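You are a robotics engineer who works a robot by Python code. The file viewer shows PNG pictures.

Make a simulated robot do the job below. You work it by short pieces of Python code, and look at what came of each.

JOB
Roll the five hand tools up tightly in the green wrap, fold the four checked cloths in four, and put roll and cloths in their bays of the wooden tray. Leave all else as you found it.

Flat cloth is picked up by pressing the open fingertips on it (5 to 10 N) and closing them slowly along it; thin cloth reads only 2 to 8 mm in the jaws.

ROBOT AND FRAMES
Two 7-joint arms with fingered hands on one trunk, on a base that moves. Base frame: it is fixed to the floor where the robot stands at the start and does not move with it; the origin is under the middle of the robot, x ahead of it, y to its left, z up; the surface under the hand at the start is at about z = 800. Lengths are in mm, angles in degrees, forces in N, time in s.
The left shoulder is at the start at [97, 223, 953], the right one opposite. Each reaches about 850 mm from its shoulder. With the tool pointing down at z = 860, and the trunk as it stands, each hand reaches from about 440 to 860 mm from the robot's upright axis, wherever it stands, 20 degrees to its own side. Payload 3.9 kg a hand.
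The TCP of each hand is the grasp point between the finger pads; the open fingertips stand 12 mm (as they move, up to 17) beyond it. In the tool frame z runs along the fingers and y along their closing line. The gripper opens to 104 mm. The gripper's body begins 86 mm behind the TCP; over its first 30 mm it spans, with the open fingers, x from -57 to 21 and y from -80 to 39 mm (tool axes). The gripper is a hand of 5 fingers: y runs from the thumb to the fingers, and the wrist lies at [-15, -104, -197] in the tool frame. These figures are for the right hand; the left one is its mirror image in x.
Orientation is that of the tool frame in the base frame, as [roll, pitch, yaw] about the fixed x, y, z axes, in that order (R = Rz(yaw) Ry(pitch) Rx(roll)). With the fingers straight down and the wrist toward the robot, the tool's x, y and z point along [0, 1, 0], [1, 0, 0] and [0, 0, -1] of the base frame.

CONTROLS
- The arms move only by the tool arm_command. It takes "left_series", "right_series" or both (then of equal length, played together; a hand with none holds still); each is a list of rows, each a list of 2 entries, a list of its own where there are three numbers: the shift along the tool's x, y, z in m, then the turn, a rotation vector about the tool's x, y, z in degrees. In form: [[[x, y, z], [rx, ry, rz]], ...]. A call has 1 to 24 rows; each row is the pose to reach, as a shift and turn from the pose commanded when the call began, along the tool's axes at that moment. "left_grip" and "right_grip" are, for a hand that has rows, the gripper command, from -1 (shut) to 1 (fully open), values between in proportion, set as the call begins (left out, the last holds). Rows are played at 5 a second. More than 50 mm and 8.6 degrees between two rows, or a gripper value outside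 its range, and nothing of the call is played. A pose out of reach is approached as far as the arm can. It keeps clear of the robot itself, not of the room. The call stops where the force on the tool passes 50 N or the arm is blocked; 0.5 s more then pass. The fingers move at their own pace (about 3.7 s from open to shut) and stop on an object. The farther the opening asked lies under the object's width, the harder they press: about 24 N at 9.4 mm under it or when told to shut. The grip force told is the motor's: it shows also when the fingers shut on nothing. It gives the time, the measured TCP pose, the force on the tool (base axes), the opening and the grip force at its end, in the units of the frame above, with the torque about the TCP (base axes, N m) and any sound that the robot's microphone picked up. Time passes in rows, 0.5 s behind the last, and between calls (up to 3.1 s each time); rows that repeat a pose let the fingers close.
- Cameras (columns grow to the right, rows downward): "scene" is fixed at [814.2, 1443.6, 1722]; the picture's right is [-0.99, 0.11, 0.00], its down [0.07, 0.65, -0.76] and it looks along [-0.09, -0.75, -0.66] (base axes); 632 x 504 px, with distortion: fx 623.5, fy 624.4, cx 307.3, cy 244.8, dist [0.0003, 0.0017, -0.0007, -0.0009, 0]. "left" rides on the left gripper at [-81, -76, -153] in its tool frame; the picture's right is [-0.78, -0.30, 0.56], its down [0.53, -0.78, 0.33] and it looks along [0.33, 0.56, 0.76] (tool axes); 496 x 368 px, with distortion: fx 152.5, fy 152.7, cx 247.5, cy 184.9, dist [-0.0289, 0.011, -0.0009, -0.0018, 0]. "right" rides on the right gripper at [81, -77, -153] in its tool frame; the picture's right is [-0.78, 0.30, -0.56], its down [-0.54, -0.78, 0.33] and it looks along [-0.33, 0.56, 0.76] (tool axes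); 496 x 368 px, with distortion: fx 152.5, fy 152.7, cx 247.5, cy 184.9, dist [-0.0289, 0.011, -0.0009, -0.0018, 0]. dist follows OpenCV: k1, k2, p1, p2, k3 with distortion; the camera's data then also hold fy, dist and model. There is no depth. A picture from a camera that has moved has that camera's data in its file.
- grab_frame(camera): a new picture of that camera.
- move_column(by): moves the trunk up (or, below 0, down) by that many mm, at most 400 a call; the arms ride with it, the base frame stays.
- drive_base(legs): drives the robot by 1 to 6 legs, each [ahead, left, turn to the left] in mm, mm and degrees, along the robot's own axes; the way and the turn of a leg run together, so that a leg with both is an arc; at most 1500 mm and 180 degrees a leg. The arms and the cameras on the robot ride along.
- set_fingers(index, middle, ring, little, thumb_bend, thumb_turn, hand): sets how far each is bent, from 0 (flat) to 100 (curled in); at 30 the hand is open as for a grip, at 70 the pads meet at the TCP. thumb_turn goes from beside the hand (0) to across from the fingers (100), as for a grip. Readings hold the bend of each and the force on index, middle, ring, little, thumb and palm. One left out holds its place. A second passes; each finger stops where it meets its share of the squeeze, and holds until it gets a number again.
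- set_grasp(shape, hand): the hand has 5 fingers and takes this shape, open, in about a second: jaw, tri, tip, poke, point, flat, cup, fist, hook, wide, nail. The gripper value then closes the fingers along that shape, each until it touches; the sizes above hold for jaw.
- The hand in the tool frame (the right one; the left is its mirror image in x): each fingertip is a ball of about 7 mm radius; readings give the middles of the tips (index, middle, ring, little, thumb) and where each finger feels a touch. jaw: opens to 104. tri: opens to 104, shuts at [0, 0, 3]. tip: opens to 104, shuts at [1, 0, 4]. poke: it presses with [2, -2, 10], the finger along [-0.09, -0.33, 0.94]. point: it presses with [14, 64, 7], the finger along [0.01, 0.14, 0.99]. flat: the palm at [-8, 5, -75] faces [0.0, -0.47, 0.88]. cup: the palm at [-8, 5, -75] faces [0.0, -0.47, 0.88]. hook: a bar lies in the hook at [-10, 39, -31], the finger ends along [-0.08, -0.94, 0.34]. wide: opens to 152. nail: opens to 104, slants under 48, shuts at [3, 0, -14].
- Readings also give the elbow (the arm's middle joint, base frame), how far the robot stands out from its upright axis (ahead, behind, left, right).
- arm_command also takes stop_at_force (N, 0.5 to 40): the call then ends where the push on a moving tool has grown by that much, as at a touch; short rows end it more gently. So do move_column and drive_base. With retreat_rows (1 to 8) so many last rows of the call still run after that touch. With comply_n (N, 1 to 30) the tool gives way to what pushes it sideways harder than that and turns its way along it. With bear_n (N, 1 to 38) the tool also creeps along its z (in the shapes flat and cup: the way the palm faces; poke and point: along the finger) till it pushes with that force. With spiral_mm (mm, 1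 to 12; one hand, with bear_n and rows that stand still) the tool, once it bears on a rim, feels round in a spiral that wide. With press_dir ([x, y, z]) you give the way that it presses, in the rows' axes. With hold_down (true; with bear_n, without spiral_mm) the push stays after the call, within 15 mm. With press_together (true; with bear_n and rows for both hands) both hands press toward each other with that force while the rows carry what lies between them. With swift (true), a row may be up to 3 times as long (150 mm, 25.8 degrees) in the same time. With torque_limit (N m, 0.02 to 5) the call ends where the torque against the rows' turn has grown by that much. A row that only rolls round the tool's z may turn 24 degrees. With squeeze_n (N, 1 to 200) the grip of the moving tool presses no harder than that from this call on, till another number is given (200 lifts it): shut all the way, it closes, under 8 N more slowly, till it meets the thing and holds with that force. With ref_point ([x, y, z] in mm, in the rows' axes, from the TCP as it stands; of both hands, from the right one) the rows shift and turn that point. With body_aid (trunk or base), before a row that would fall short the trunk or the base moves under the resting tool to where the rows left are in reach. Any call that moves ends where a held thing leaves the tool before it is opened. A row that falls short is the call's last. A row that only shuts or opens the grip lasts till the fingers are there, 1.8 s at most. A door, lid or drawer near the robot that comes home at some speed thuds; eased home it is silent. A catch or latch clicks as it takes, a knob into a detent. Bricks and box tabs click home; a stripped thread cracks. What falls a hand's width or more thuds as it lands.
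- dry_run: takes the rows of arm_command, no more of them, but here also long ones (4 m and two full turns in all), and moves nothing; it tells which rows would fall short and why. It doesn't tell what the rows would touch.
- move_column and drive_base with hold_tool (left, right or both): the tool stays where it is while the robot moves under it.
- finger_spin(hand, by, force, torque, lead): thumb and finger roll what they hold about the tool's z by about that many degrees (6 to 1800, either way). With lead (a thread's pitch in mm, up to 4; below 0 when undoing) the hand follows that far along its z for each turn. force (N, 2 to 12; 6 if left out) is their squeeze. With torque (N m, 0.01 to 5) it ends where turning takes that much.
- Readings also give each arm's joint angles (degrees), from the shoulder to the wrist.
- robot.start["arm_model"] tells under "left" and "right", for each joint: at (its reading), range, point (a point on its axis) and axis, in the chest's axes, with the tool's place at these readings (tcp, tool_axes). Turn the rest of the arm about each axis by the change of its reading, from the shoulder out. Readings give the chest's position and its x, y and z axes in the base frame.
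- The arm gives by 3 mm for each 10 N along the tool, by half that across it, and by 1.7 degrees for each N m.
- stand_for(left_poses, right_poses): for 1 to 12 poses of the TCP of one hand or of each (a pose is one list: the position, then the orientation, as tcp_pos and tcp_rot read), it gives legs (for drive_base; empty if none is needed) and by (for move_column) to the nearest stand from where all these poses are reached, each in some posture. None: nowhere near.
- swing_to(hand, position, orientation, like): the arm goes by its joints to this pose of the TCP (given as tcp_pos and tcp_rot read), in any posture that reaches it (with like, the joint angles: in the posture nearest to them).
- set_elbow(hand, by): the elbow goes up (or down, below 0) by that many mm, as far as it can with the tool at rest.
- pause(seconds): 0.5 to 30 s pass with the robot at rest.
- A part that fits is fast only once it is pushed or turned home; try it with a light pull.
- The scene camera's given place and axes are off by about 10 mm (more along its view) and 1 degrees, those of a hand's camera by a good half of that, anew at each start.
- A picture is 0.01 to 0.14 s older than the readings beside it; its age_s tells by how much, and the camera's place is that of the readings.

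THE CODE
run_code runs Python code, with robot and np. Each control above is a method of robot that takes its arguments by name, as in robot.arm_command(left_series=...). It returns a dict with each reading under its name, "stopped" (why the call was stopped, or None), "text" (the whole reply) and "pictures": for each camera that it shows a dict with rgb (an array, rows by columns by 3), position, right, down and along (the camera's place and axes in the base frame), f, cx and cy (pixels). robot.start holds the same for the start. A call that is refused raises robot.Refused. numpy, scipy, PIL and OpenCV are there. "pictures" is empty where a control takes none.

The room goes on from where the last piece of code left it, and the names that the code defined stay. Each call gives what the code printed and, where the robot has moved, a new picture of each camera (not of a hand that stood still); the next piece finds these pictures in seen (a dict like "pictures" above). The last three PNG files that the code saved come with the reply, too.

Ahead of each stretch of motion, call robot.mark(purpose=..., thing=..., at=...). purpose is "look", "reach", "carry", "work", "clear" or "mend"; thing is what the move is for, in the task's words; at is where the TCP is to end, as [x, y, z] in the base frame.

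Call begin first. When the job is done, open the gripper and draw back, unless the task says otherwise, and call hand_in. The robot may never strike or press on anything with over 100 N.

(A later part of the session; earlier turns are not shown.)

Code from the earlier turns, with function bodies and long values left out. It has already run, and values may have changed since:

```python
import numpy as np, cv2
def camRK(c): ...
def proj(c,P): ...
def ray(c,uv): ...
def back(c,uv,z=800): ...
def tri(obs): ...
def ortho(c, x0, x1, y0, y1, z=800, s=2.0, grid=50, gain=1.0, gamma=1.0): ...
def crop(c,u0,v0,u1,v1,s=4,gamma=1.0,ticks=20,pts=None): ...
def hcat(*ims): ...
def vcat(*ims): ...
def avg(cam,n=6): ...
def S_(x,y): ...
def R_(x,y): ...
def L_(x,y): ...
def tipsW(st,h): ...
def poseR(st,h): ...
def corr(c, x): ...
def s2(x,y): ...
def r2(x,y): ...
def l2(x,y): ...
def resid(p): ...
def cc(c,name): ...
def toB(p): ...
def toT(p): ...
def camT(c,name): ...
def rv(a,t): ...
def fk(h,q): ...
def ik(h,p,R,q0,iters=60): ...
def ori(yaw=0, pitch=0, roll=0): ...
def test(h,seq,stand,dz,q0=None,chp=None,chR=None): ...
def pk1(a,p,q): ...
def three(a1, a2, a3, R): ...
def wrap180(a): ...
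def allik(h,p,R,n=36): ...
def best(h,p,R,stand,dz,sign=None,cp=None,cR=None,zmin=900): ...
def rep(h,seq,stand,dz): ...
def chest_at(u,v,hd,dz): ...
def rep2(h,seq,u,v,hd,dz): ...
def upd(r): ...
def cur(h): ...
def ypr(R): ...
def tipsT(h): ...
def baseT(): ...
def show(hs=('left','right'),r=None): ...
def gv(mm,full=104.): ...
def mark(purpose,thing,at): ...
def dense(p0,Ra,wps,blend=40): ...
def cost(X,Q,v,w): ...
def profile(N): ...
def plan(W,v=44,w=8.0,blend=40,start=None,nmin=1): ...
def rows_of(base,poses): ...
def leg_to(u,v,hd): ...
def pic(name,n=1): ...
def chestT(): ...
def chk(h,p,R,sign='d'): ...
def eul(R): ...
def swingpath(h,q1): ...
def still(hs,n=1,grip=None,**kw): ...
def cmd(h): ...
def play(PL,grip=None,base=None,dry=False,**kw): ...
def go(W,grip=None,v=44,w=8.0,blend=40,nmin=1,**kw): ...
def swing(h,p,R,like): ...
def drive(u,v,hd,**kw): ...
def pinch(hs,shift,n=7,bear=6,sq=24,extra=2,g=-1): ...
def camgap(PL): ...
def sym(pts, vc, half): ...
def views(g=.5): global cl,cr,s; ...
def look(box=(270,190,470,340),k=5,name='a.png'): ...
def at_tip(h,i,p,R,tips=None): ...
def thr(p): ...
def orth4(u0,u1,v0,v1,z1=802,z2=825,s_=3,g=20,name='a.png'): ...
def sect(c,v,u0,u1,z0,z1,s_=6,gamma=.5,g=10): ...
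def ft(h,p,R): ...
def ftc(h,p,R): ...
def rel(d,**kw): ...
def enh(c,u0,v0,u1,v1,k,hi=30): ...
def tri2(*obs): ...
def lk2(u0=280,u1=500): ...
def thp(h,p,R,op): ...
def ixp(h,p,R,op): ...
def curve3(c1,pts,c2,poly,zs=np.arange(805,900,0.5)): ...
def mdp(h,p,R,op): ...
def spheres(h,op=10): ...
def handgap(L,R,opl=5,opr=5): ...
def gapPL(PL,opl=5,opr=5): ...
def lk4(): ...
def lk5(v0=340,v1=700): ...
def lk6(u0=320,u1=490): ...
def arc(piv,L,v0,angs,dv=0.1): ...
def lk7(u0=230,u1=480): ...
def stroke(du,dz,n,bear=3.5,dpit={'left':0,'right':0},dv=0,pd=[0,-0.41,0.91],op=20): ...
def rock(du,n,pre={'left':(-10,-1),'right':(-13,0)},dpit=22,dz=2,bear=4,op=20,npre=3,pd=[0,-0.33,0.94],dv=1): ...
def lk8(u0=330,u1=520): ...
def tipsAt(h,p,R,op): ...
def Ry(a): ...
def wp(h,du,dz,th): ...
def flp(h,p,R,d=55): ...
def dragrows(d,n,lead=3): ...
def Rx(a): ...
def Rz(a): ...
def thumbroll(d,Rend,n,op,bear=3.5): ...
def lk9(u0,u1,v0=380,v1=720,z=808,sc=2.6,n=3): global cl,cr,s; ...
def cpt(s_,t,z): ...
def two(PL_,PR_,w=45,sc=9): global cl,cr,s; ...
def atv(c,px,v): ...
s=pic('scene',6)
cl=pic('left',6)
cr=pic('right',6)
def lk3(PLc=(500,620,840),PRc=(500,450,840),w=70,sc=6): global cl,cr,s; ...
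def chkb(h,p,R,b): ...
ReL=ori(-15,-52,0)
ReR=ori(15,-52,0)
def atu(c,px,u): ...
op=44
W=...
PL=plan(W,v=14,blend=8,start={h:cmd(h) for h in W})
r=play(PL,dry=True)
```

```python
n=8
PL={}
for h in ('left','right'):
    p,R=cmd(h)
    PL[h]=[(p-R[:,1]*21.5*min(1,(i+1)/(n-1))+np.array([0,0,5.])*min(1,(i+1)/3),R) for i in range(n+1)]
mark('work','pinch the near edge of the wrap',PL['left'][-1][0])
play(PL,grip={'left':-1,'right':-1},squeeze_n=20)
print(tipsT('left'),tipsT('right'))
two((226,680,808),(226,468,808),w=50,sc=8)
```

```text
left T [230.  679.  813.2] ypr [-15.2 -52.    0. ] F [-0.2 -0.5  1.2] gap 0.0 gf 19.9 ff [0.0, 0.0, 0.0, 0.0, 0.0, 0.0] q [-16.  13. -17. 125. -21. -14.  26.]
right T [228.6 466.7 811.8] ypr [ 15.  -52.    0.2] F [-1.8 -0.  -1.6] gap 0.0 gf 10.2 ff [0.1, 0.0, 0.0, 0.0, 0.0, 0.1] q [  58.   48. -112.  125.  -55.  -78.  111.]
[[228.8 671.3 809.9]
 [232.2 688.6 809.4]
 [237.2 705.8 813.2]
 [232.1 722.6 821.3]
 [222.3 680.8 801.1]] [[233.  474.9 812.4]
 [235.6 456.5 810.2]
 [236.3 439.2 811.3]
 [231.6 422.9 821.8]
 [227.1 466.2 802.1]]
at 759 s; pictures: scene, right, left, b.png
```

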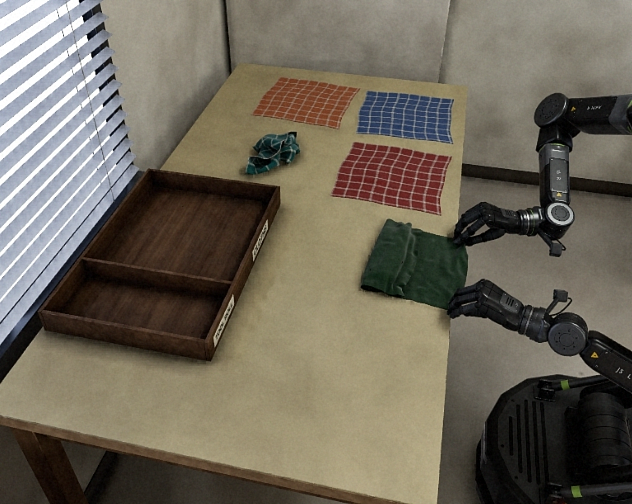

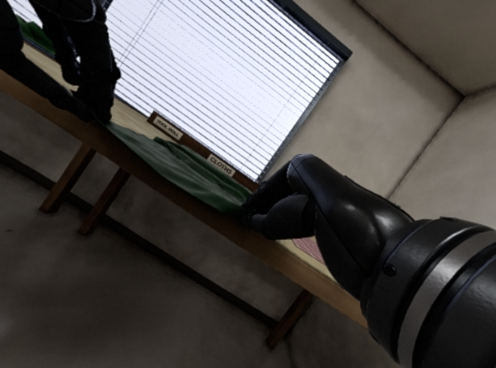

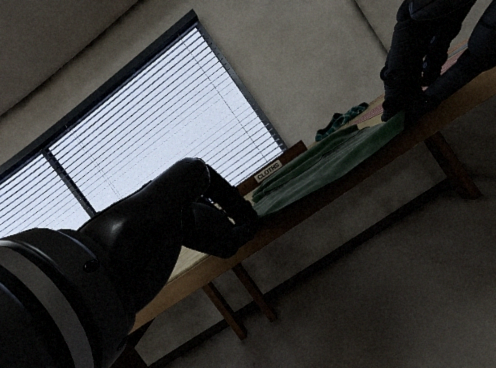

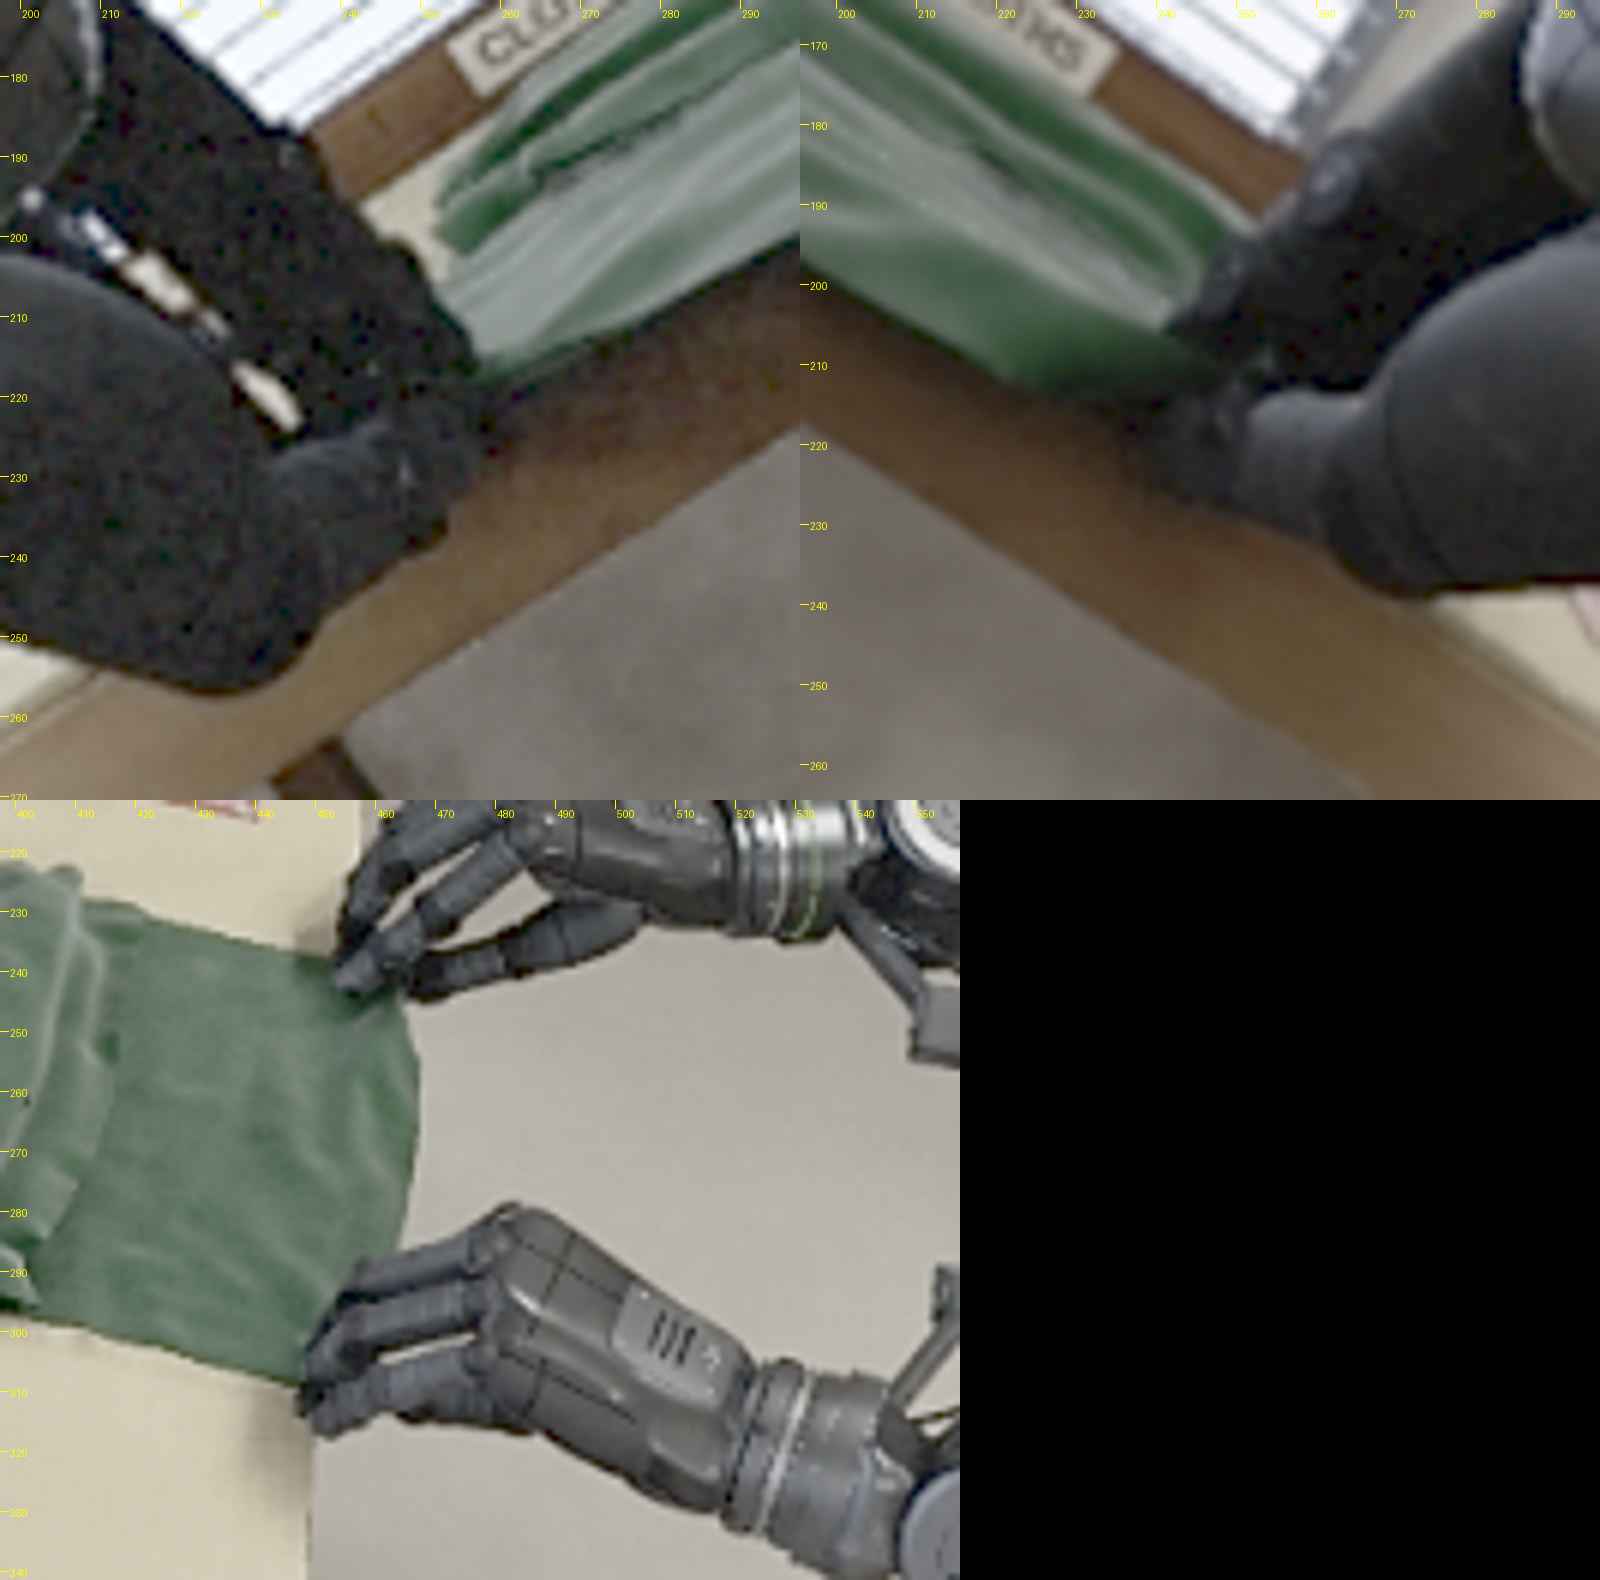

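```python
W={'left':[(np.array([240,677,858.]),ori(-15,-46,0)),(np.array([272,671,906.]),ori(-15,-34,0)),(np.array([320,664,938.]),ori(-15,-22,0)),(np.array([368,658,948.]),ori(-15,-10,0))],
   'right':[(np.array([240,465,850.]),ori(15,-46,0)),(np.array([266,461,886.]),ori(13,-34,0)),(np.array([304,456,911.]),ori(11,-22,0)),(np.array([343,451,919.]),ori(9,-10,0))]}
PL=plan(W,v=22,w=6,blend=25,start={h:cmd(h) for h in W}); print(gapPL(PL),[round(np.linalg.norm(a[0]-b[0]),1) for a,b in zip(PL['left'],PL['right'])]); r=play(PL,dry=True)
if 'every row is in reach' in r['text']:
    mark('work','wrap the near flap over the tools',[368,658,948])
    play(PL)
    s=pic('scene',6); cl=pic('left',6); cr=pic('right',6)
    vcat(hcat(crop(s,340,160,480,310,s=6,gamma=.45,ticks=20),sect(s,668,320,470,795,945,s_=6)),hcat(crop(cl,220,130,420,368,s=4,gamma=.4,ticks=20),crop(cr,70,100,290,350,s=4,gamma=.45,ticks=20))).save('b.png')
```

```text
(np.float64(51.3), 34, 34) [np.float64(212.1), np.float64(212.1), np.float64(211.8), np.float64(211.4), np.float64(211.1), np.float64(210.8), np.float64(210.5), np.float64(210.4), np.float64(210.4), np.float64(210.5), np.float64(210.5)]
dry 11 every row is in reach
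left fingertips at the last pose, as now bent (base frame): [[549.0, 506.0, 942.0], [558.0, 521.0, 943.0], [570.0, 535.0, 945.0], [577.0, 548.0, 957.0], [544.0, 518.0, 942.0]]
right fingertips at the last pose, as now bent (base frame): [[472.0, 329.0, 911.0], [466.0, 311.0, 911.0], [462.0, 296.0, 914.0], [459.0, 281.0, 928.0], [458.0, 325.0, 909.0]]
left T [370.3 657.9 945. ] ypr [-15.2 -10.    0. ] F [ 0.1 -0.5  0. ] gap 0.0 gf 20.4 ff [0.0, 0.0, 0.0, 0.0, 0.1, 0.0] q [ 51.  13. -27. 106.  21. -94.  21.]
right T [343.5 451.2 914.8] ypr [ 9.2 -9.9  0. ] F [-0.3  0.  -0.7] gap 0.0 gf 19.6 ff [0.0, 0.1, 0.1, 0.0, 0.0, 0.0] q [ 97.  43. -97. 113.  44. -65.  74.]
at 762 s; pictures: scene, right, left, b.png
```

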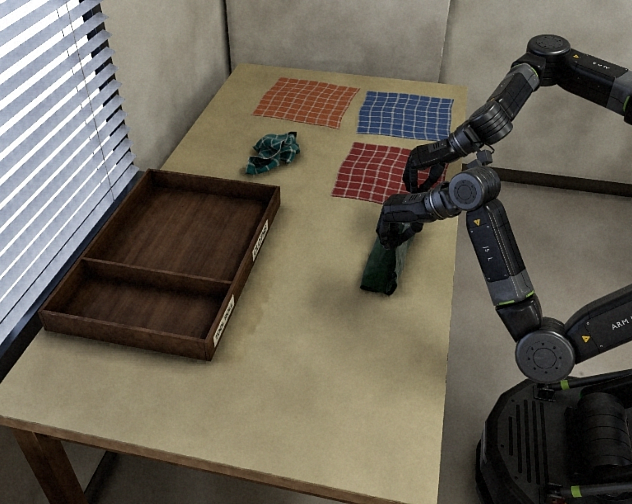

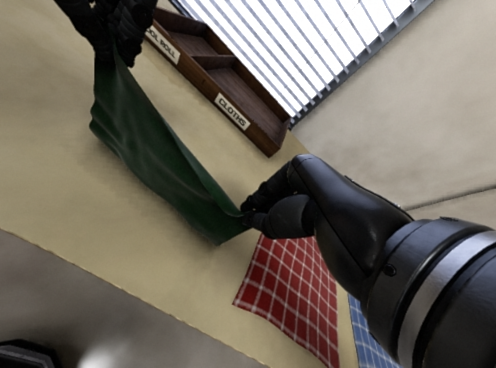

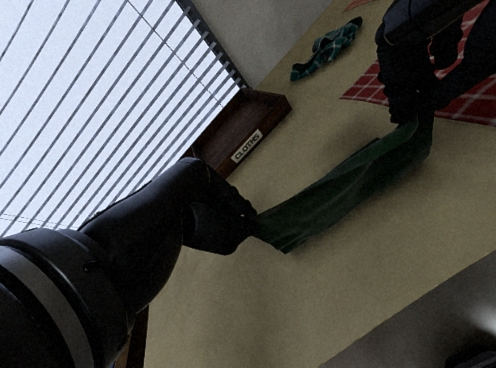

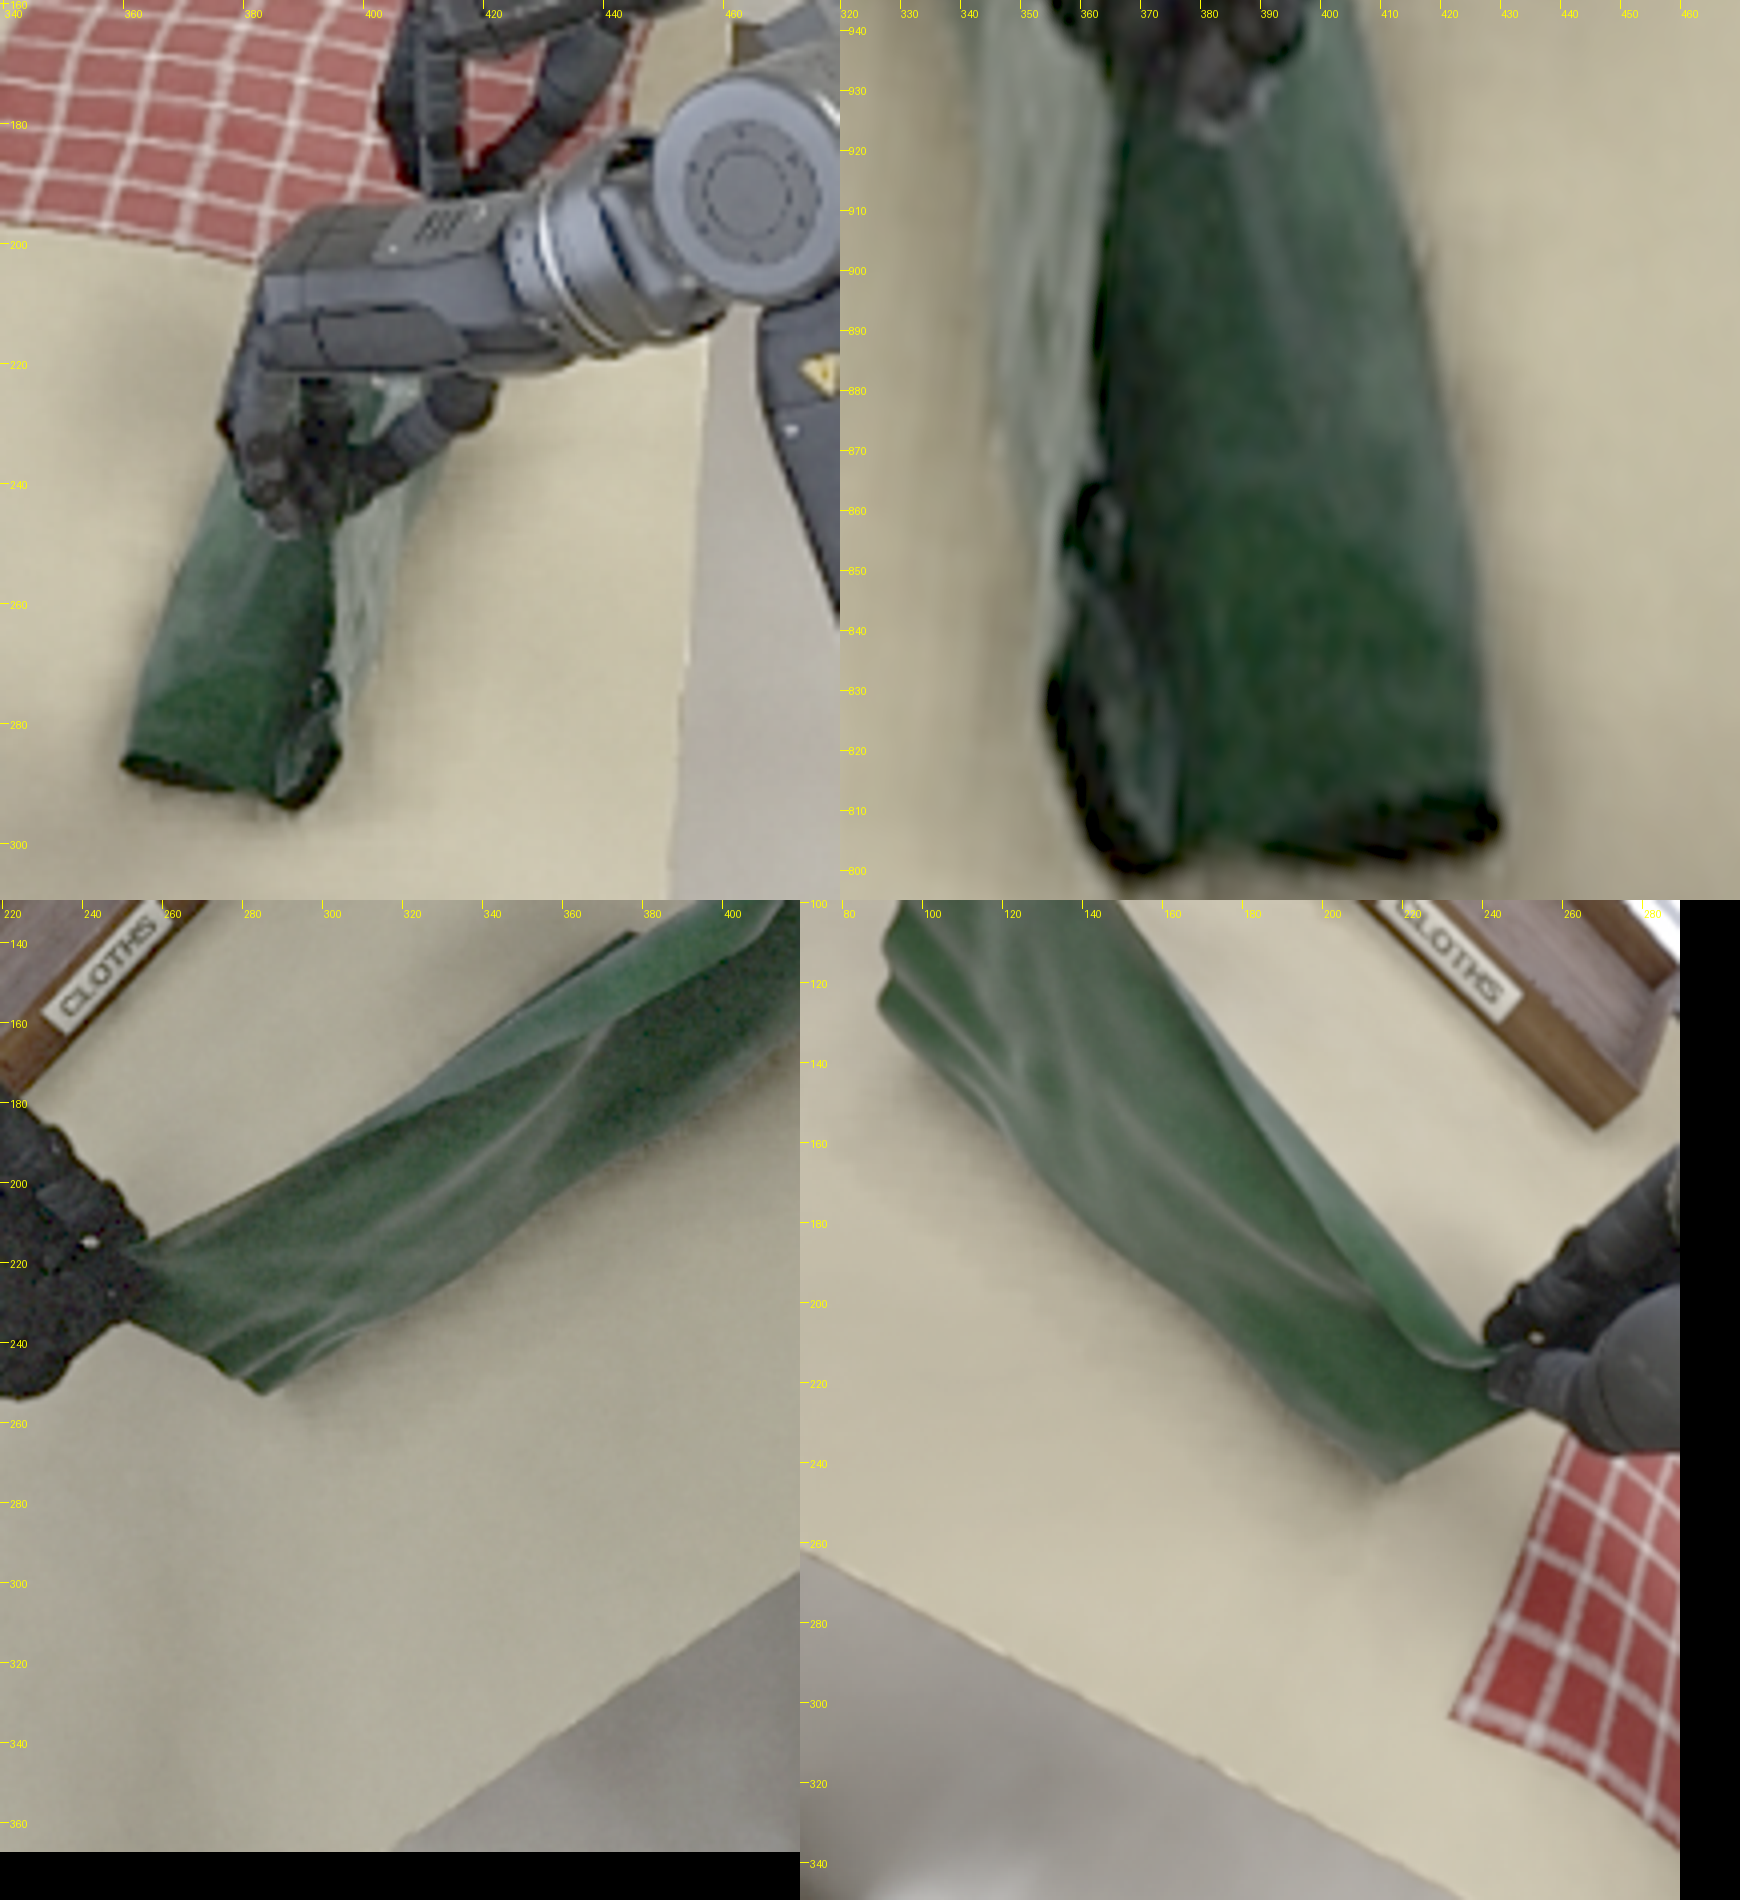

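```python
W={'left':[(np.array([390,657,972.]),ori(-15,-4,0))],'right':[(np.array([364,450,941.]),ori(9,-4,0))]}
go(W,v=8)
def lkw(u0=320,u1=470,v=668):
    global s,cl,cr
    s=pic('scene',6); cl=pic('left',6); cr=pic('right',6)
    vcat(hcat(crop(s,340,170,460,310,s=6,gamma=.45,ticks=20),sect(s,v,u0,u1,795,935,s_=6)),hcat(ortho(cl,u0-10,u1,410,700,z=812,s=3,gamma=.4,grid=20),ortho(cr,u0-10,u1,410,700,z=812,s=3,gamma=.45,grid=20))).save('b.png')
lkw()
```

```text
left T [391.9 656.4 968.7] ypr [-15.2  -4.1   0. ] F [ 0.5 -0.4 -0.5] gap 0.0 gf 20.2 ff [0.0, 0.1, 0.0, 0.0, 0.1, 0.0] q [ 62.  13. -31.  95.  28. -97.  22.]
right T [364.5 450.3 936.5] ypr [ 9.3 -3.8  0. ] F [-0.3  0.  -0.5] gap 0.0 gf 20.1 ff [0.0, 0.0, 0.1, 0.0, 0.1, 0.0] q [100.  40. -95. 104.  57. -66.  64.]
at 764 s; pictures: scene, right, left, b.png
```

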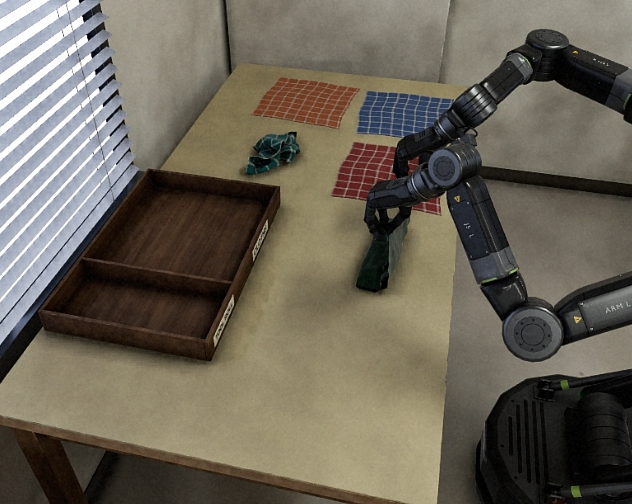

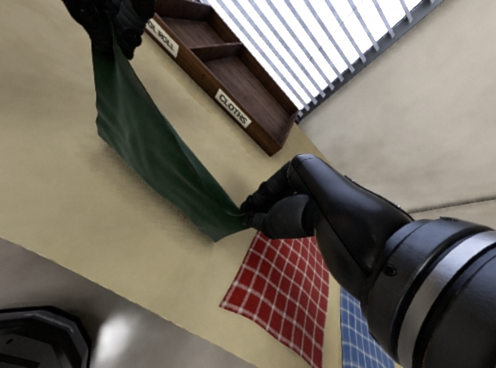

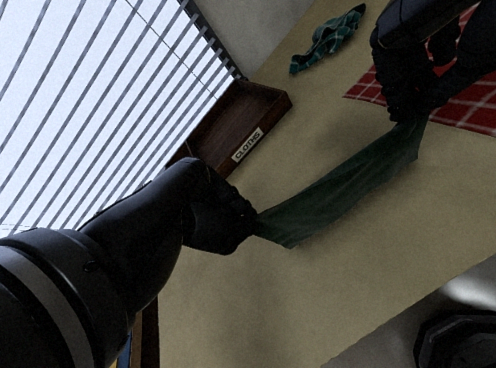

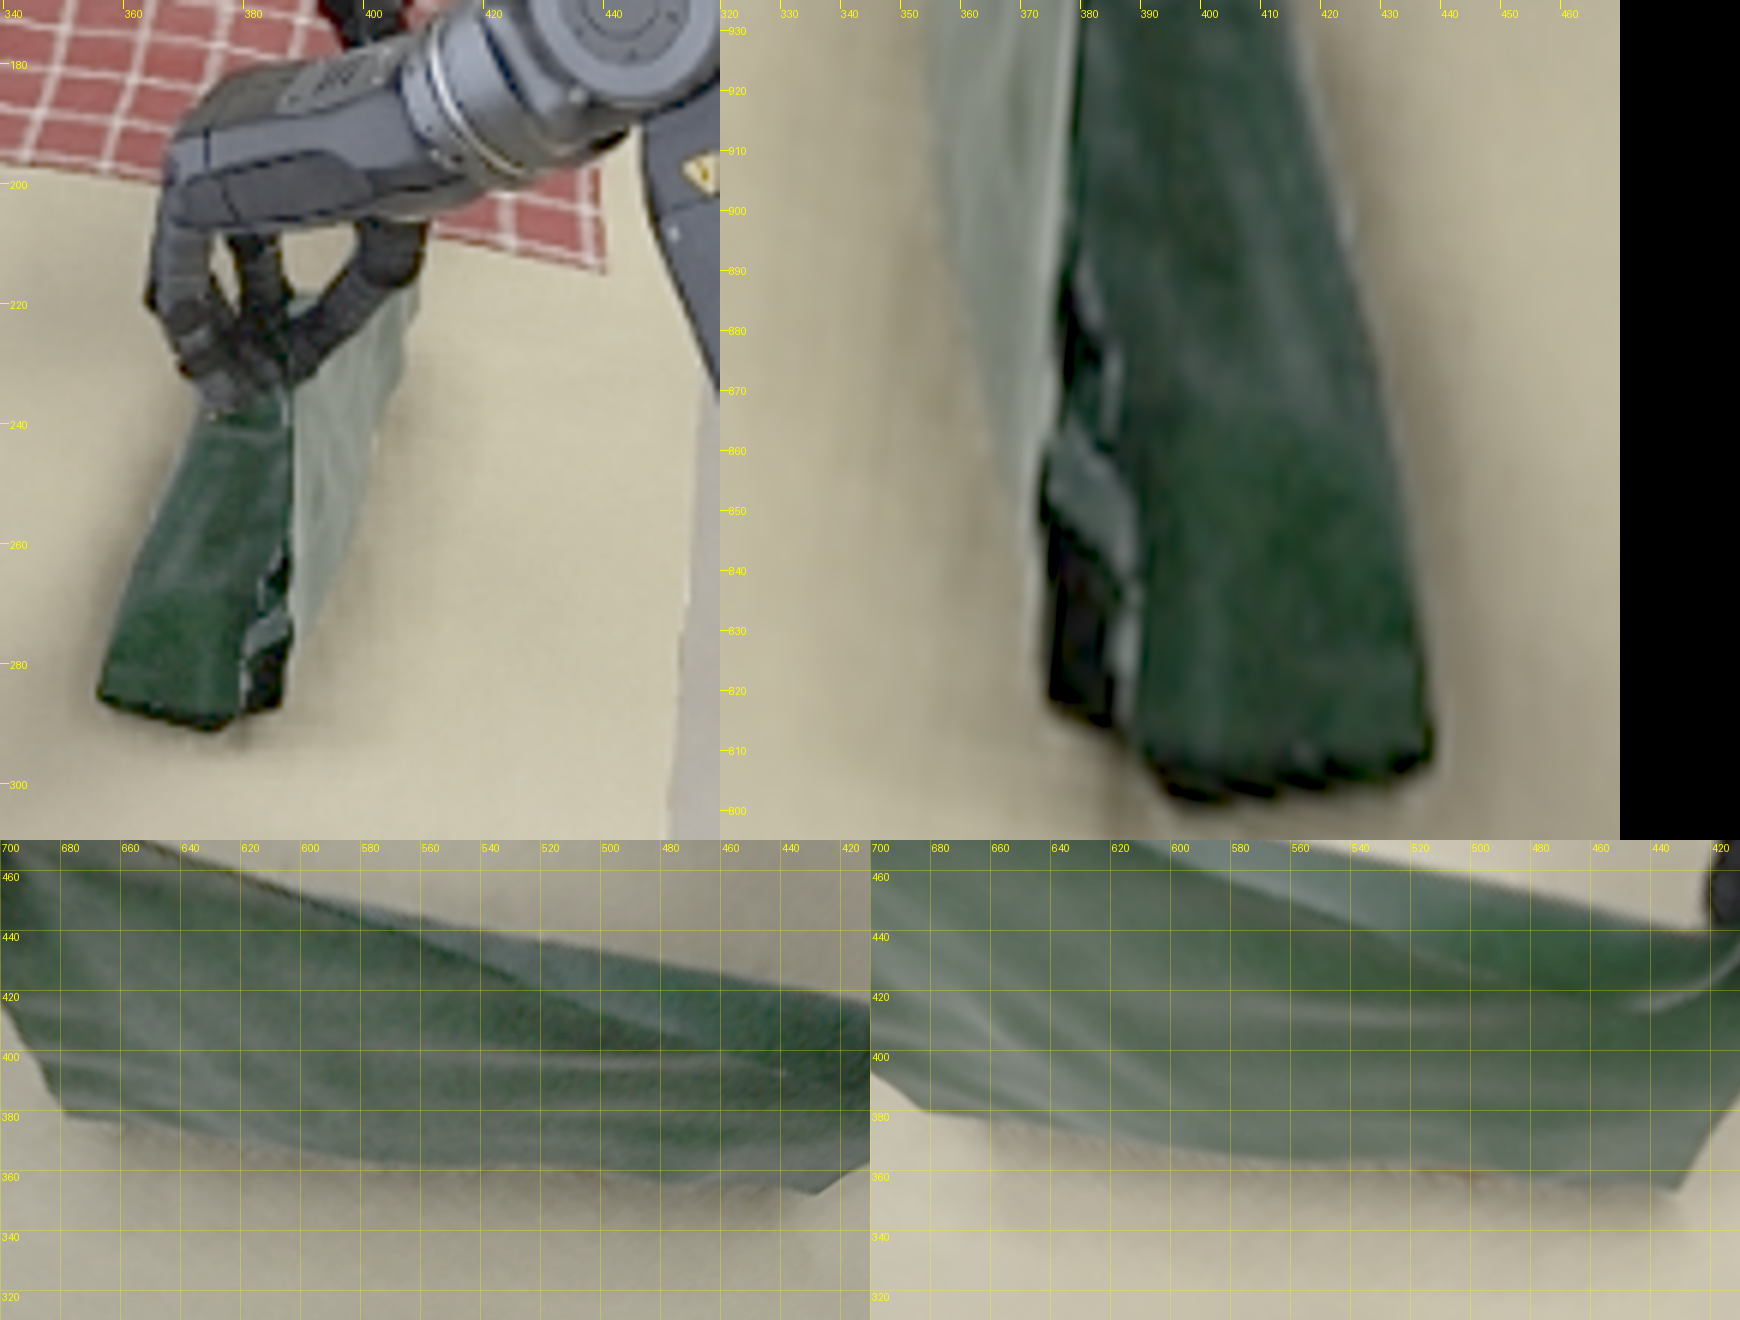

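```python
W={'left':[(np.array([410,655,989.]),ori(-15,-1,0))],'right':[(np.array([384,448,959.]),ori(9,-1,0))]}
go(W,v=7)
def lkw(u0=340,u1=490,v=668):
    global s,cl,cr
    s=pic('scene',8); cl=pic('left',6); cr=pic('right',6)
    c=proj(s,np.array([[(u0+u1)/2,570,830.]]))[0]
    vcat(hcat(crop(s,int(c[0])-45,int(c[1])-55,int(c[0])+45,int(c[1])+50,s=8,gamma=.38,ticks=20),sect(s,v,u0,u1,795,935,s_=6,gamma=.36)),hcat(ortho(cl,u0-10,u1,410,700,z=812,s=3,gamma=.4,grid=20),ortho(cr,u0-10,u1,410,700,z=812,s=3,gamma=.45,grid=20))).save('b.png')
lkw()
```

```text
left T [411.  654.4 985.9] ypr [-15.1  -1.1   0.2] F [ 0.2 -0.3 -0.4] gap 0.0 gf 20.3 ff [0.0, 0.0, 0.0, 0.0, 0.0, 0.0] q [ 69.  13. -34.  87.  33. -97.  23.]
right T [384.8 448.8 954.4] ypr [ 9.4 -0.6  0.2] F [-0.4 -0.  -0.5] gap 0.0 gf 19.5 ff [0.0, 0.1, 0.0, 0.0, 0.0, 0.0] q [102.  37. -94.  96.  65. -67.  57.]
at 767 s; pictures: scene, right, left, b.png
```

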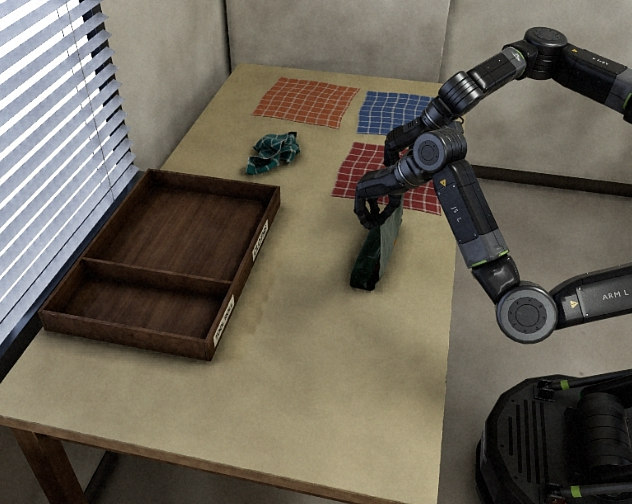

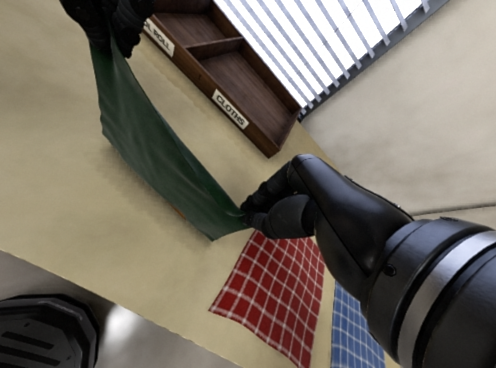

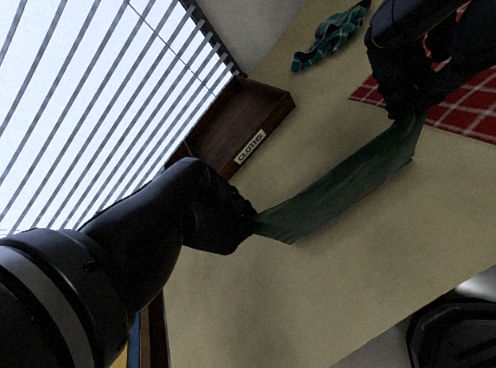

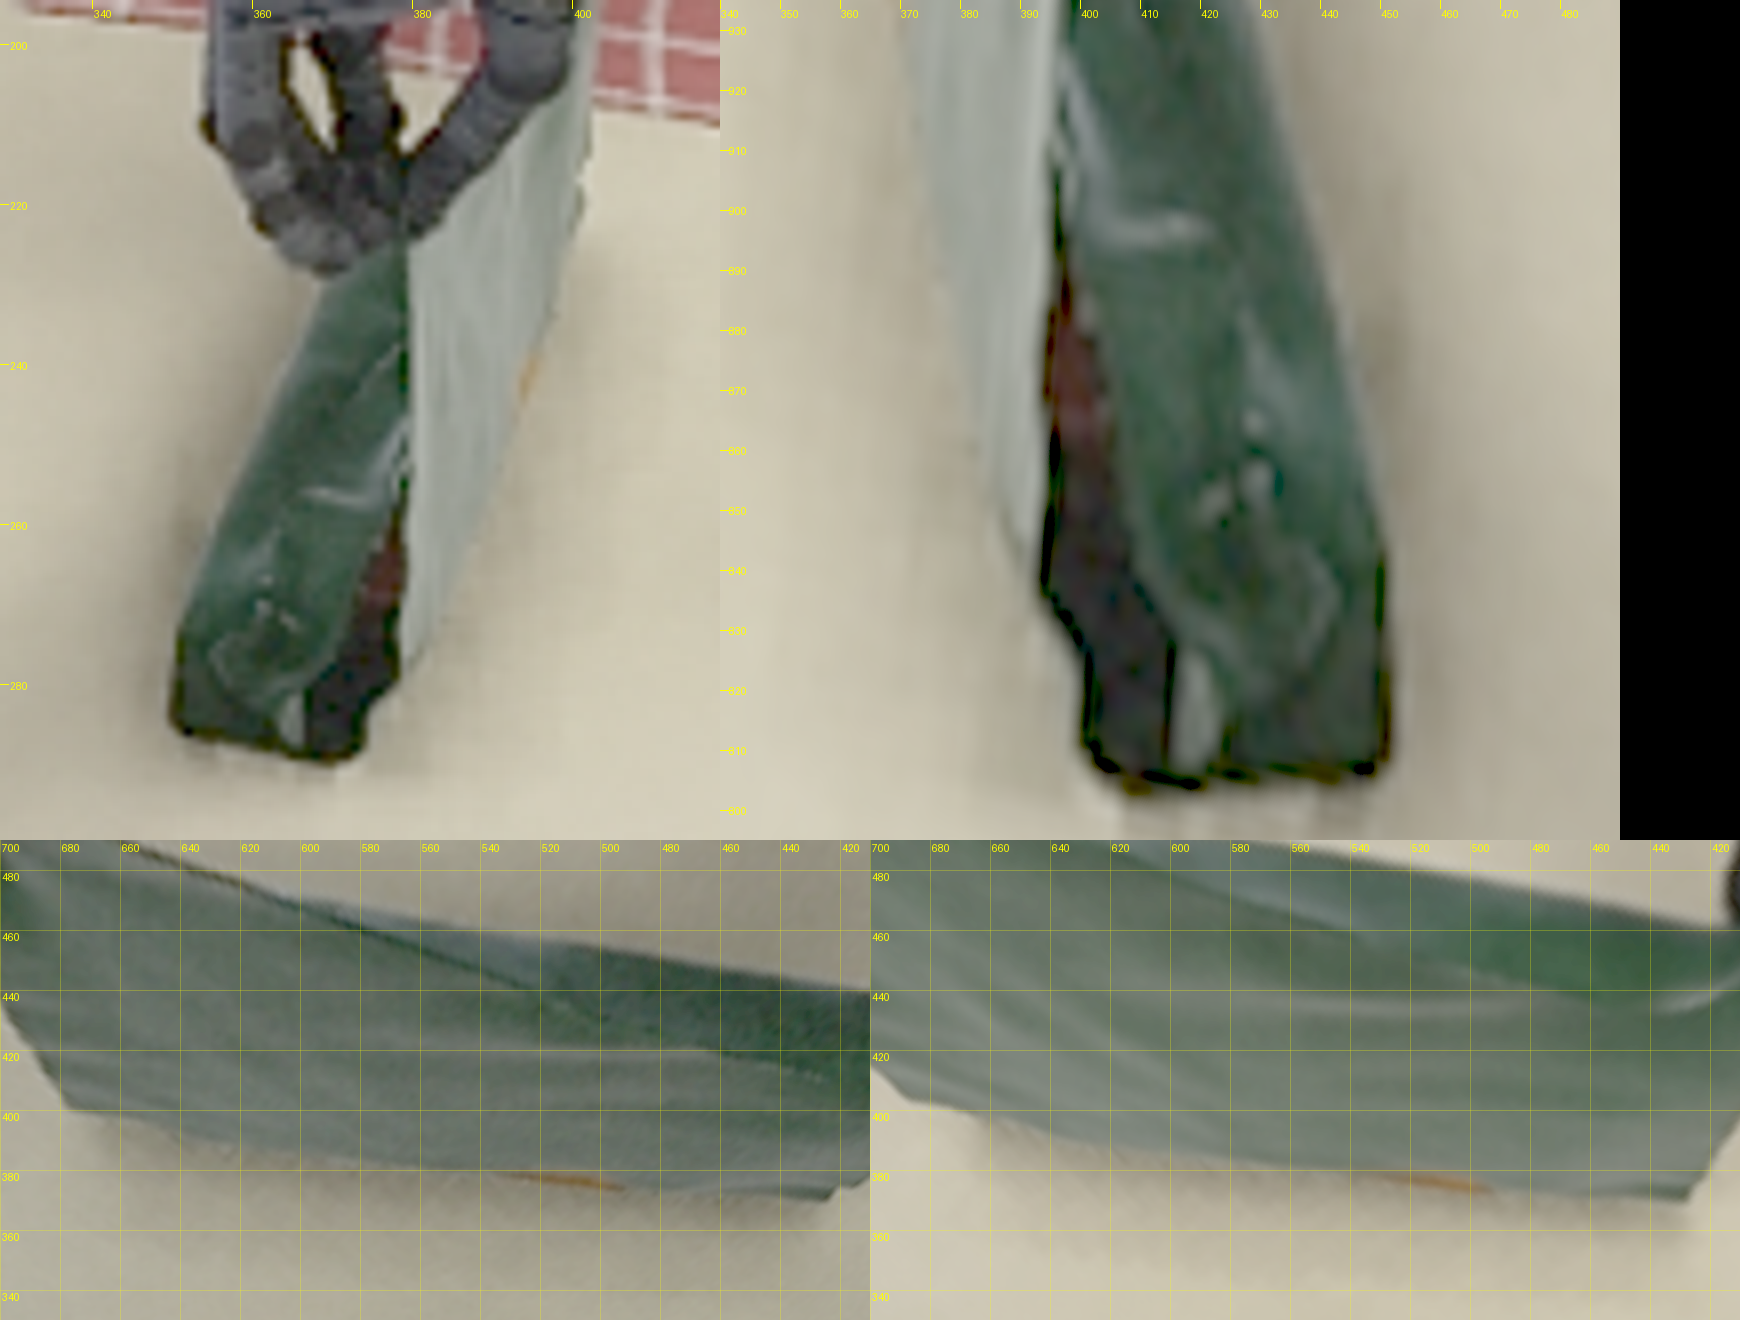

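```python
Lp=[(455,650,971),(499,645,942),(529,641,900),(541,640,858)]
Rp=[(424,444,943),(461,439,917),(486,435,882),(496,434,848)]
pit=[2,4,6,8]
W={'left':[(np.array(p,float),ori(-15,q,0)) for p,q in zip(Lp,pit)],'right':[(np.array(p,float),ori(7,q,0)) for p,q in zip(Rp,pit)]}
PL=plan(W,v=18,w=6,blend=25,start={h:cmd(h) for h in W}); print(gapPL(PL),[round(float(np.linalg.norm(a[0]-b[0])),1) for a,b in zip(PL['left'],PL['right'])]); r=play(PL,dry=True)
if 'every row is in reach' in r['text']:
    mark('work','wrap the near flap over the tools',Lp[-1])
    play(PL); lkw(370,540,v=665)
```

```text
(np.float64(30.2), 34, 34) [210.6, 210.4, 210.3, 210.3, 210.5, 210.7, 210.8, 210.9, 211.0, 211.1, 211.1, 211.1, 211.1]
dry 13 left hand would fall short: row 11, 12, 13 (row 11: the arm is stretched; short by 15.0 mm and 1.0 degrees; the last pose is in reach with the trunk moved by -50.0 mm; with body_aid the robot looks for a place from which the rows are in reach)
left fingertips at the last pose, as now bent (base frame): [[709.0, 436.0, 852.0], [717.0, 452.0, 853.0], [728.0, 464.0, 855.0], [739.0, 475.0, 867.0], [704.0, 446.0, 856.0]]
right fingertips at the last pose, as now bent (base frame): [[611.0, 266.0, 838.0], [604.0, 249.0, 839.0], [600.0, 233.0, 843.0], [602.0, 217.0, 856.0], [599.0, 260.0, 842.0]]
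at 767 s; pictures: scene
```

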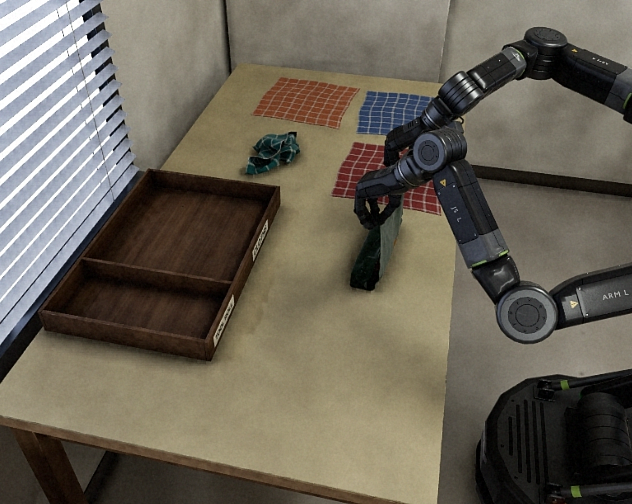

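```python
drive(-98,560,0,hold_tool='both')
W={'left':[(np.array(p,float),ori(-15,q,0)) for p,q in zip(Lp,[3,6,9,12])],'right':[(np.array(p,float),ori(7,q,0)) for p,q in zip(Rp,[3,6,9,12])]}
PL=plan(W,v=18,w=6,blend=25,start={h:cmd(h) for h in W}); print(gapPL(PL),[round(float(np.linalg.norm(a[0]-b[0])),1) for a,b in zip(PL['left'],PL['right'])]); r=play(PL,dry=True)
if 'every row is in reach' in r['text']:
    play(PL); lkw(370,540,v=665)
```

```text
left T [409.7 653.3 986.6] ypr [-15.4  -0.8   0. ] F [ 0.  -0.4 -0.3] gap 0.0 gf 20.2 ff [0.0, 0.1, 0.0, 0.0, 0.0, 0.0] q [  61.   17.  -32.  111.   35. -110.   32.]
right T [382.8 447.4 955.3] ypr [ 9.  -0.7  0.2] F [-0.2  0.  -0.1] gap 0.0 gf 19.8 ff [0.0, 0.0, 0.0, 0.0, 0.1, 0.1] q [104.  43. -94. 119.  61. -75.  71.]
base [-101.5  564.2   -0.4]
(np.float64(26.1), 34, 34) [210.0, 210.1, 210.2, 210.3, 210.5, 210.7, 210.8, 210.9, 211.0, 211.1, 211.1, 211.1, 211.1]
dry 13 every row is in reach
left fingertips at the last pose, as now bent (base frame): [[709.0, 437.0, 855.0], [717.0, 453.0, 855.0], [728.0, 465.0, 858.0], [739.0, 475.0, 869.0], [704.0, 447.0, 859.0]]
right fingertips at the last pose, as now bent (base frame): [[611.0, 266.0, 842.0], [604.0, 249.0, 843.0], [600.0, 232.0, 847.0], [602.0, 216.0, 860.0], [599.0, 260.0, 846.0]]
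left T [541.5 639.7 857.5] ypr [-15.  12.   0.] F [-0.3 -0.7 -0.1] gap 0.0 gf 19.6 ff [0.0, 0.0, 0.0, 0.0, 0.1, 0.0] q [ 68.   8. -41.  62.  35. -86.  17.]
right T [496.5 433.7 847.5] ypr [ 7.2 12.   0.1] F [-0.   0.7  0.2] gap 0.0 gf 19.7 ff [0.0, 0.0, 0.0, 0.0, 0.0, 0.1] q [ 93.  29. -96.  80.  71. -65.  48.]
at 773 s; pictures: scene, right, left, b.png
```

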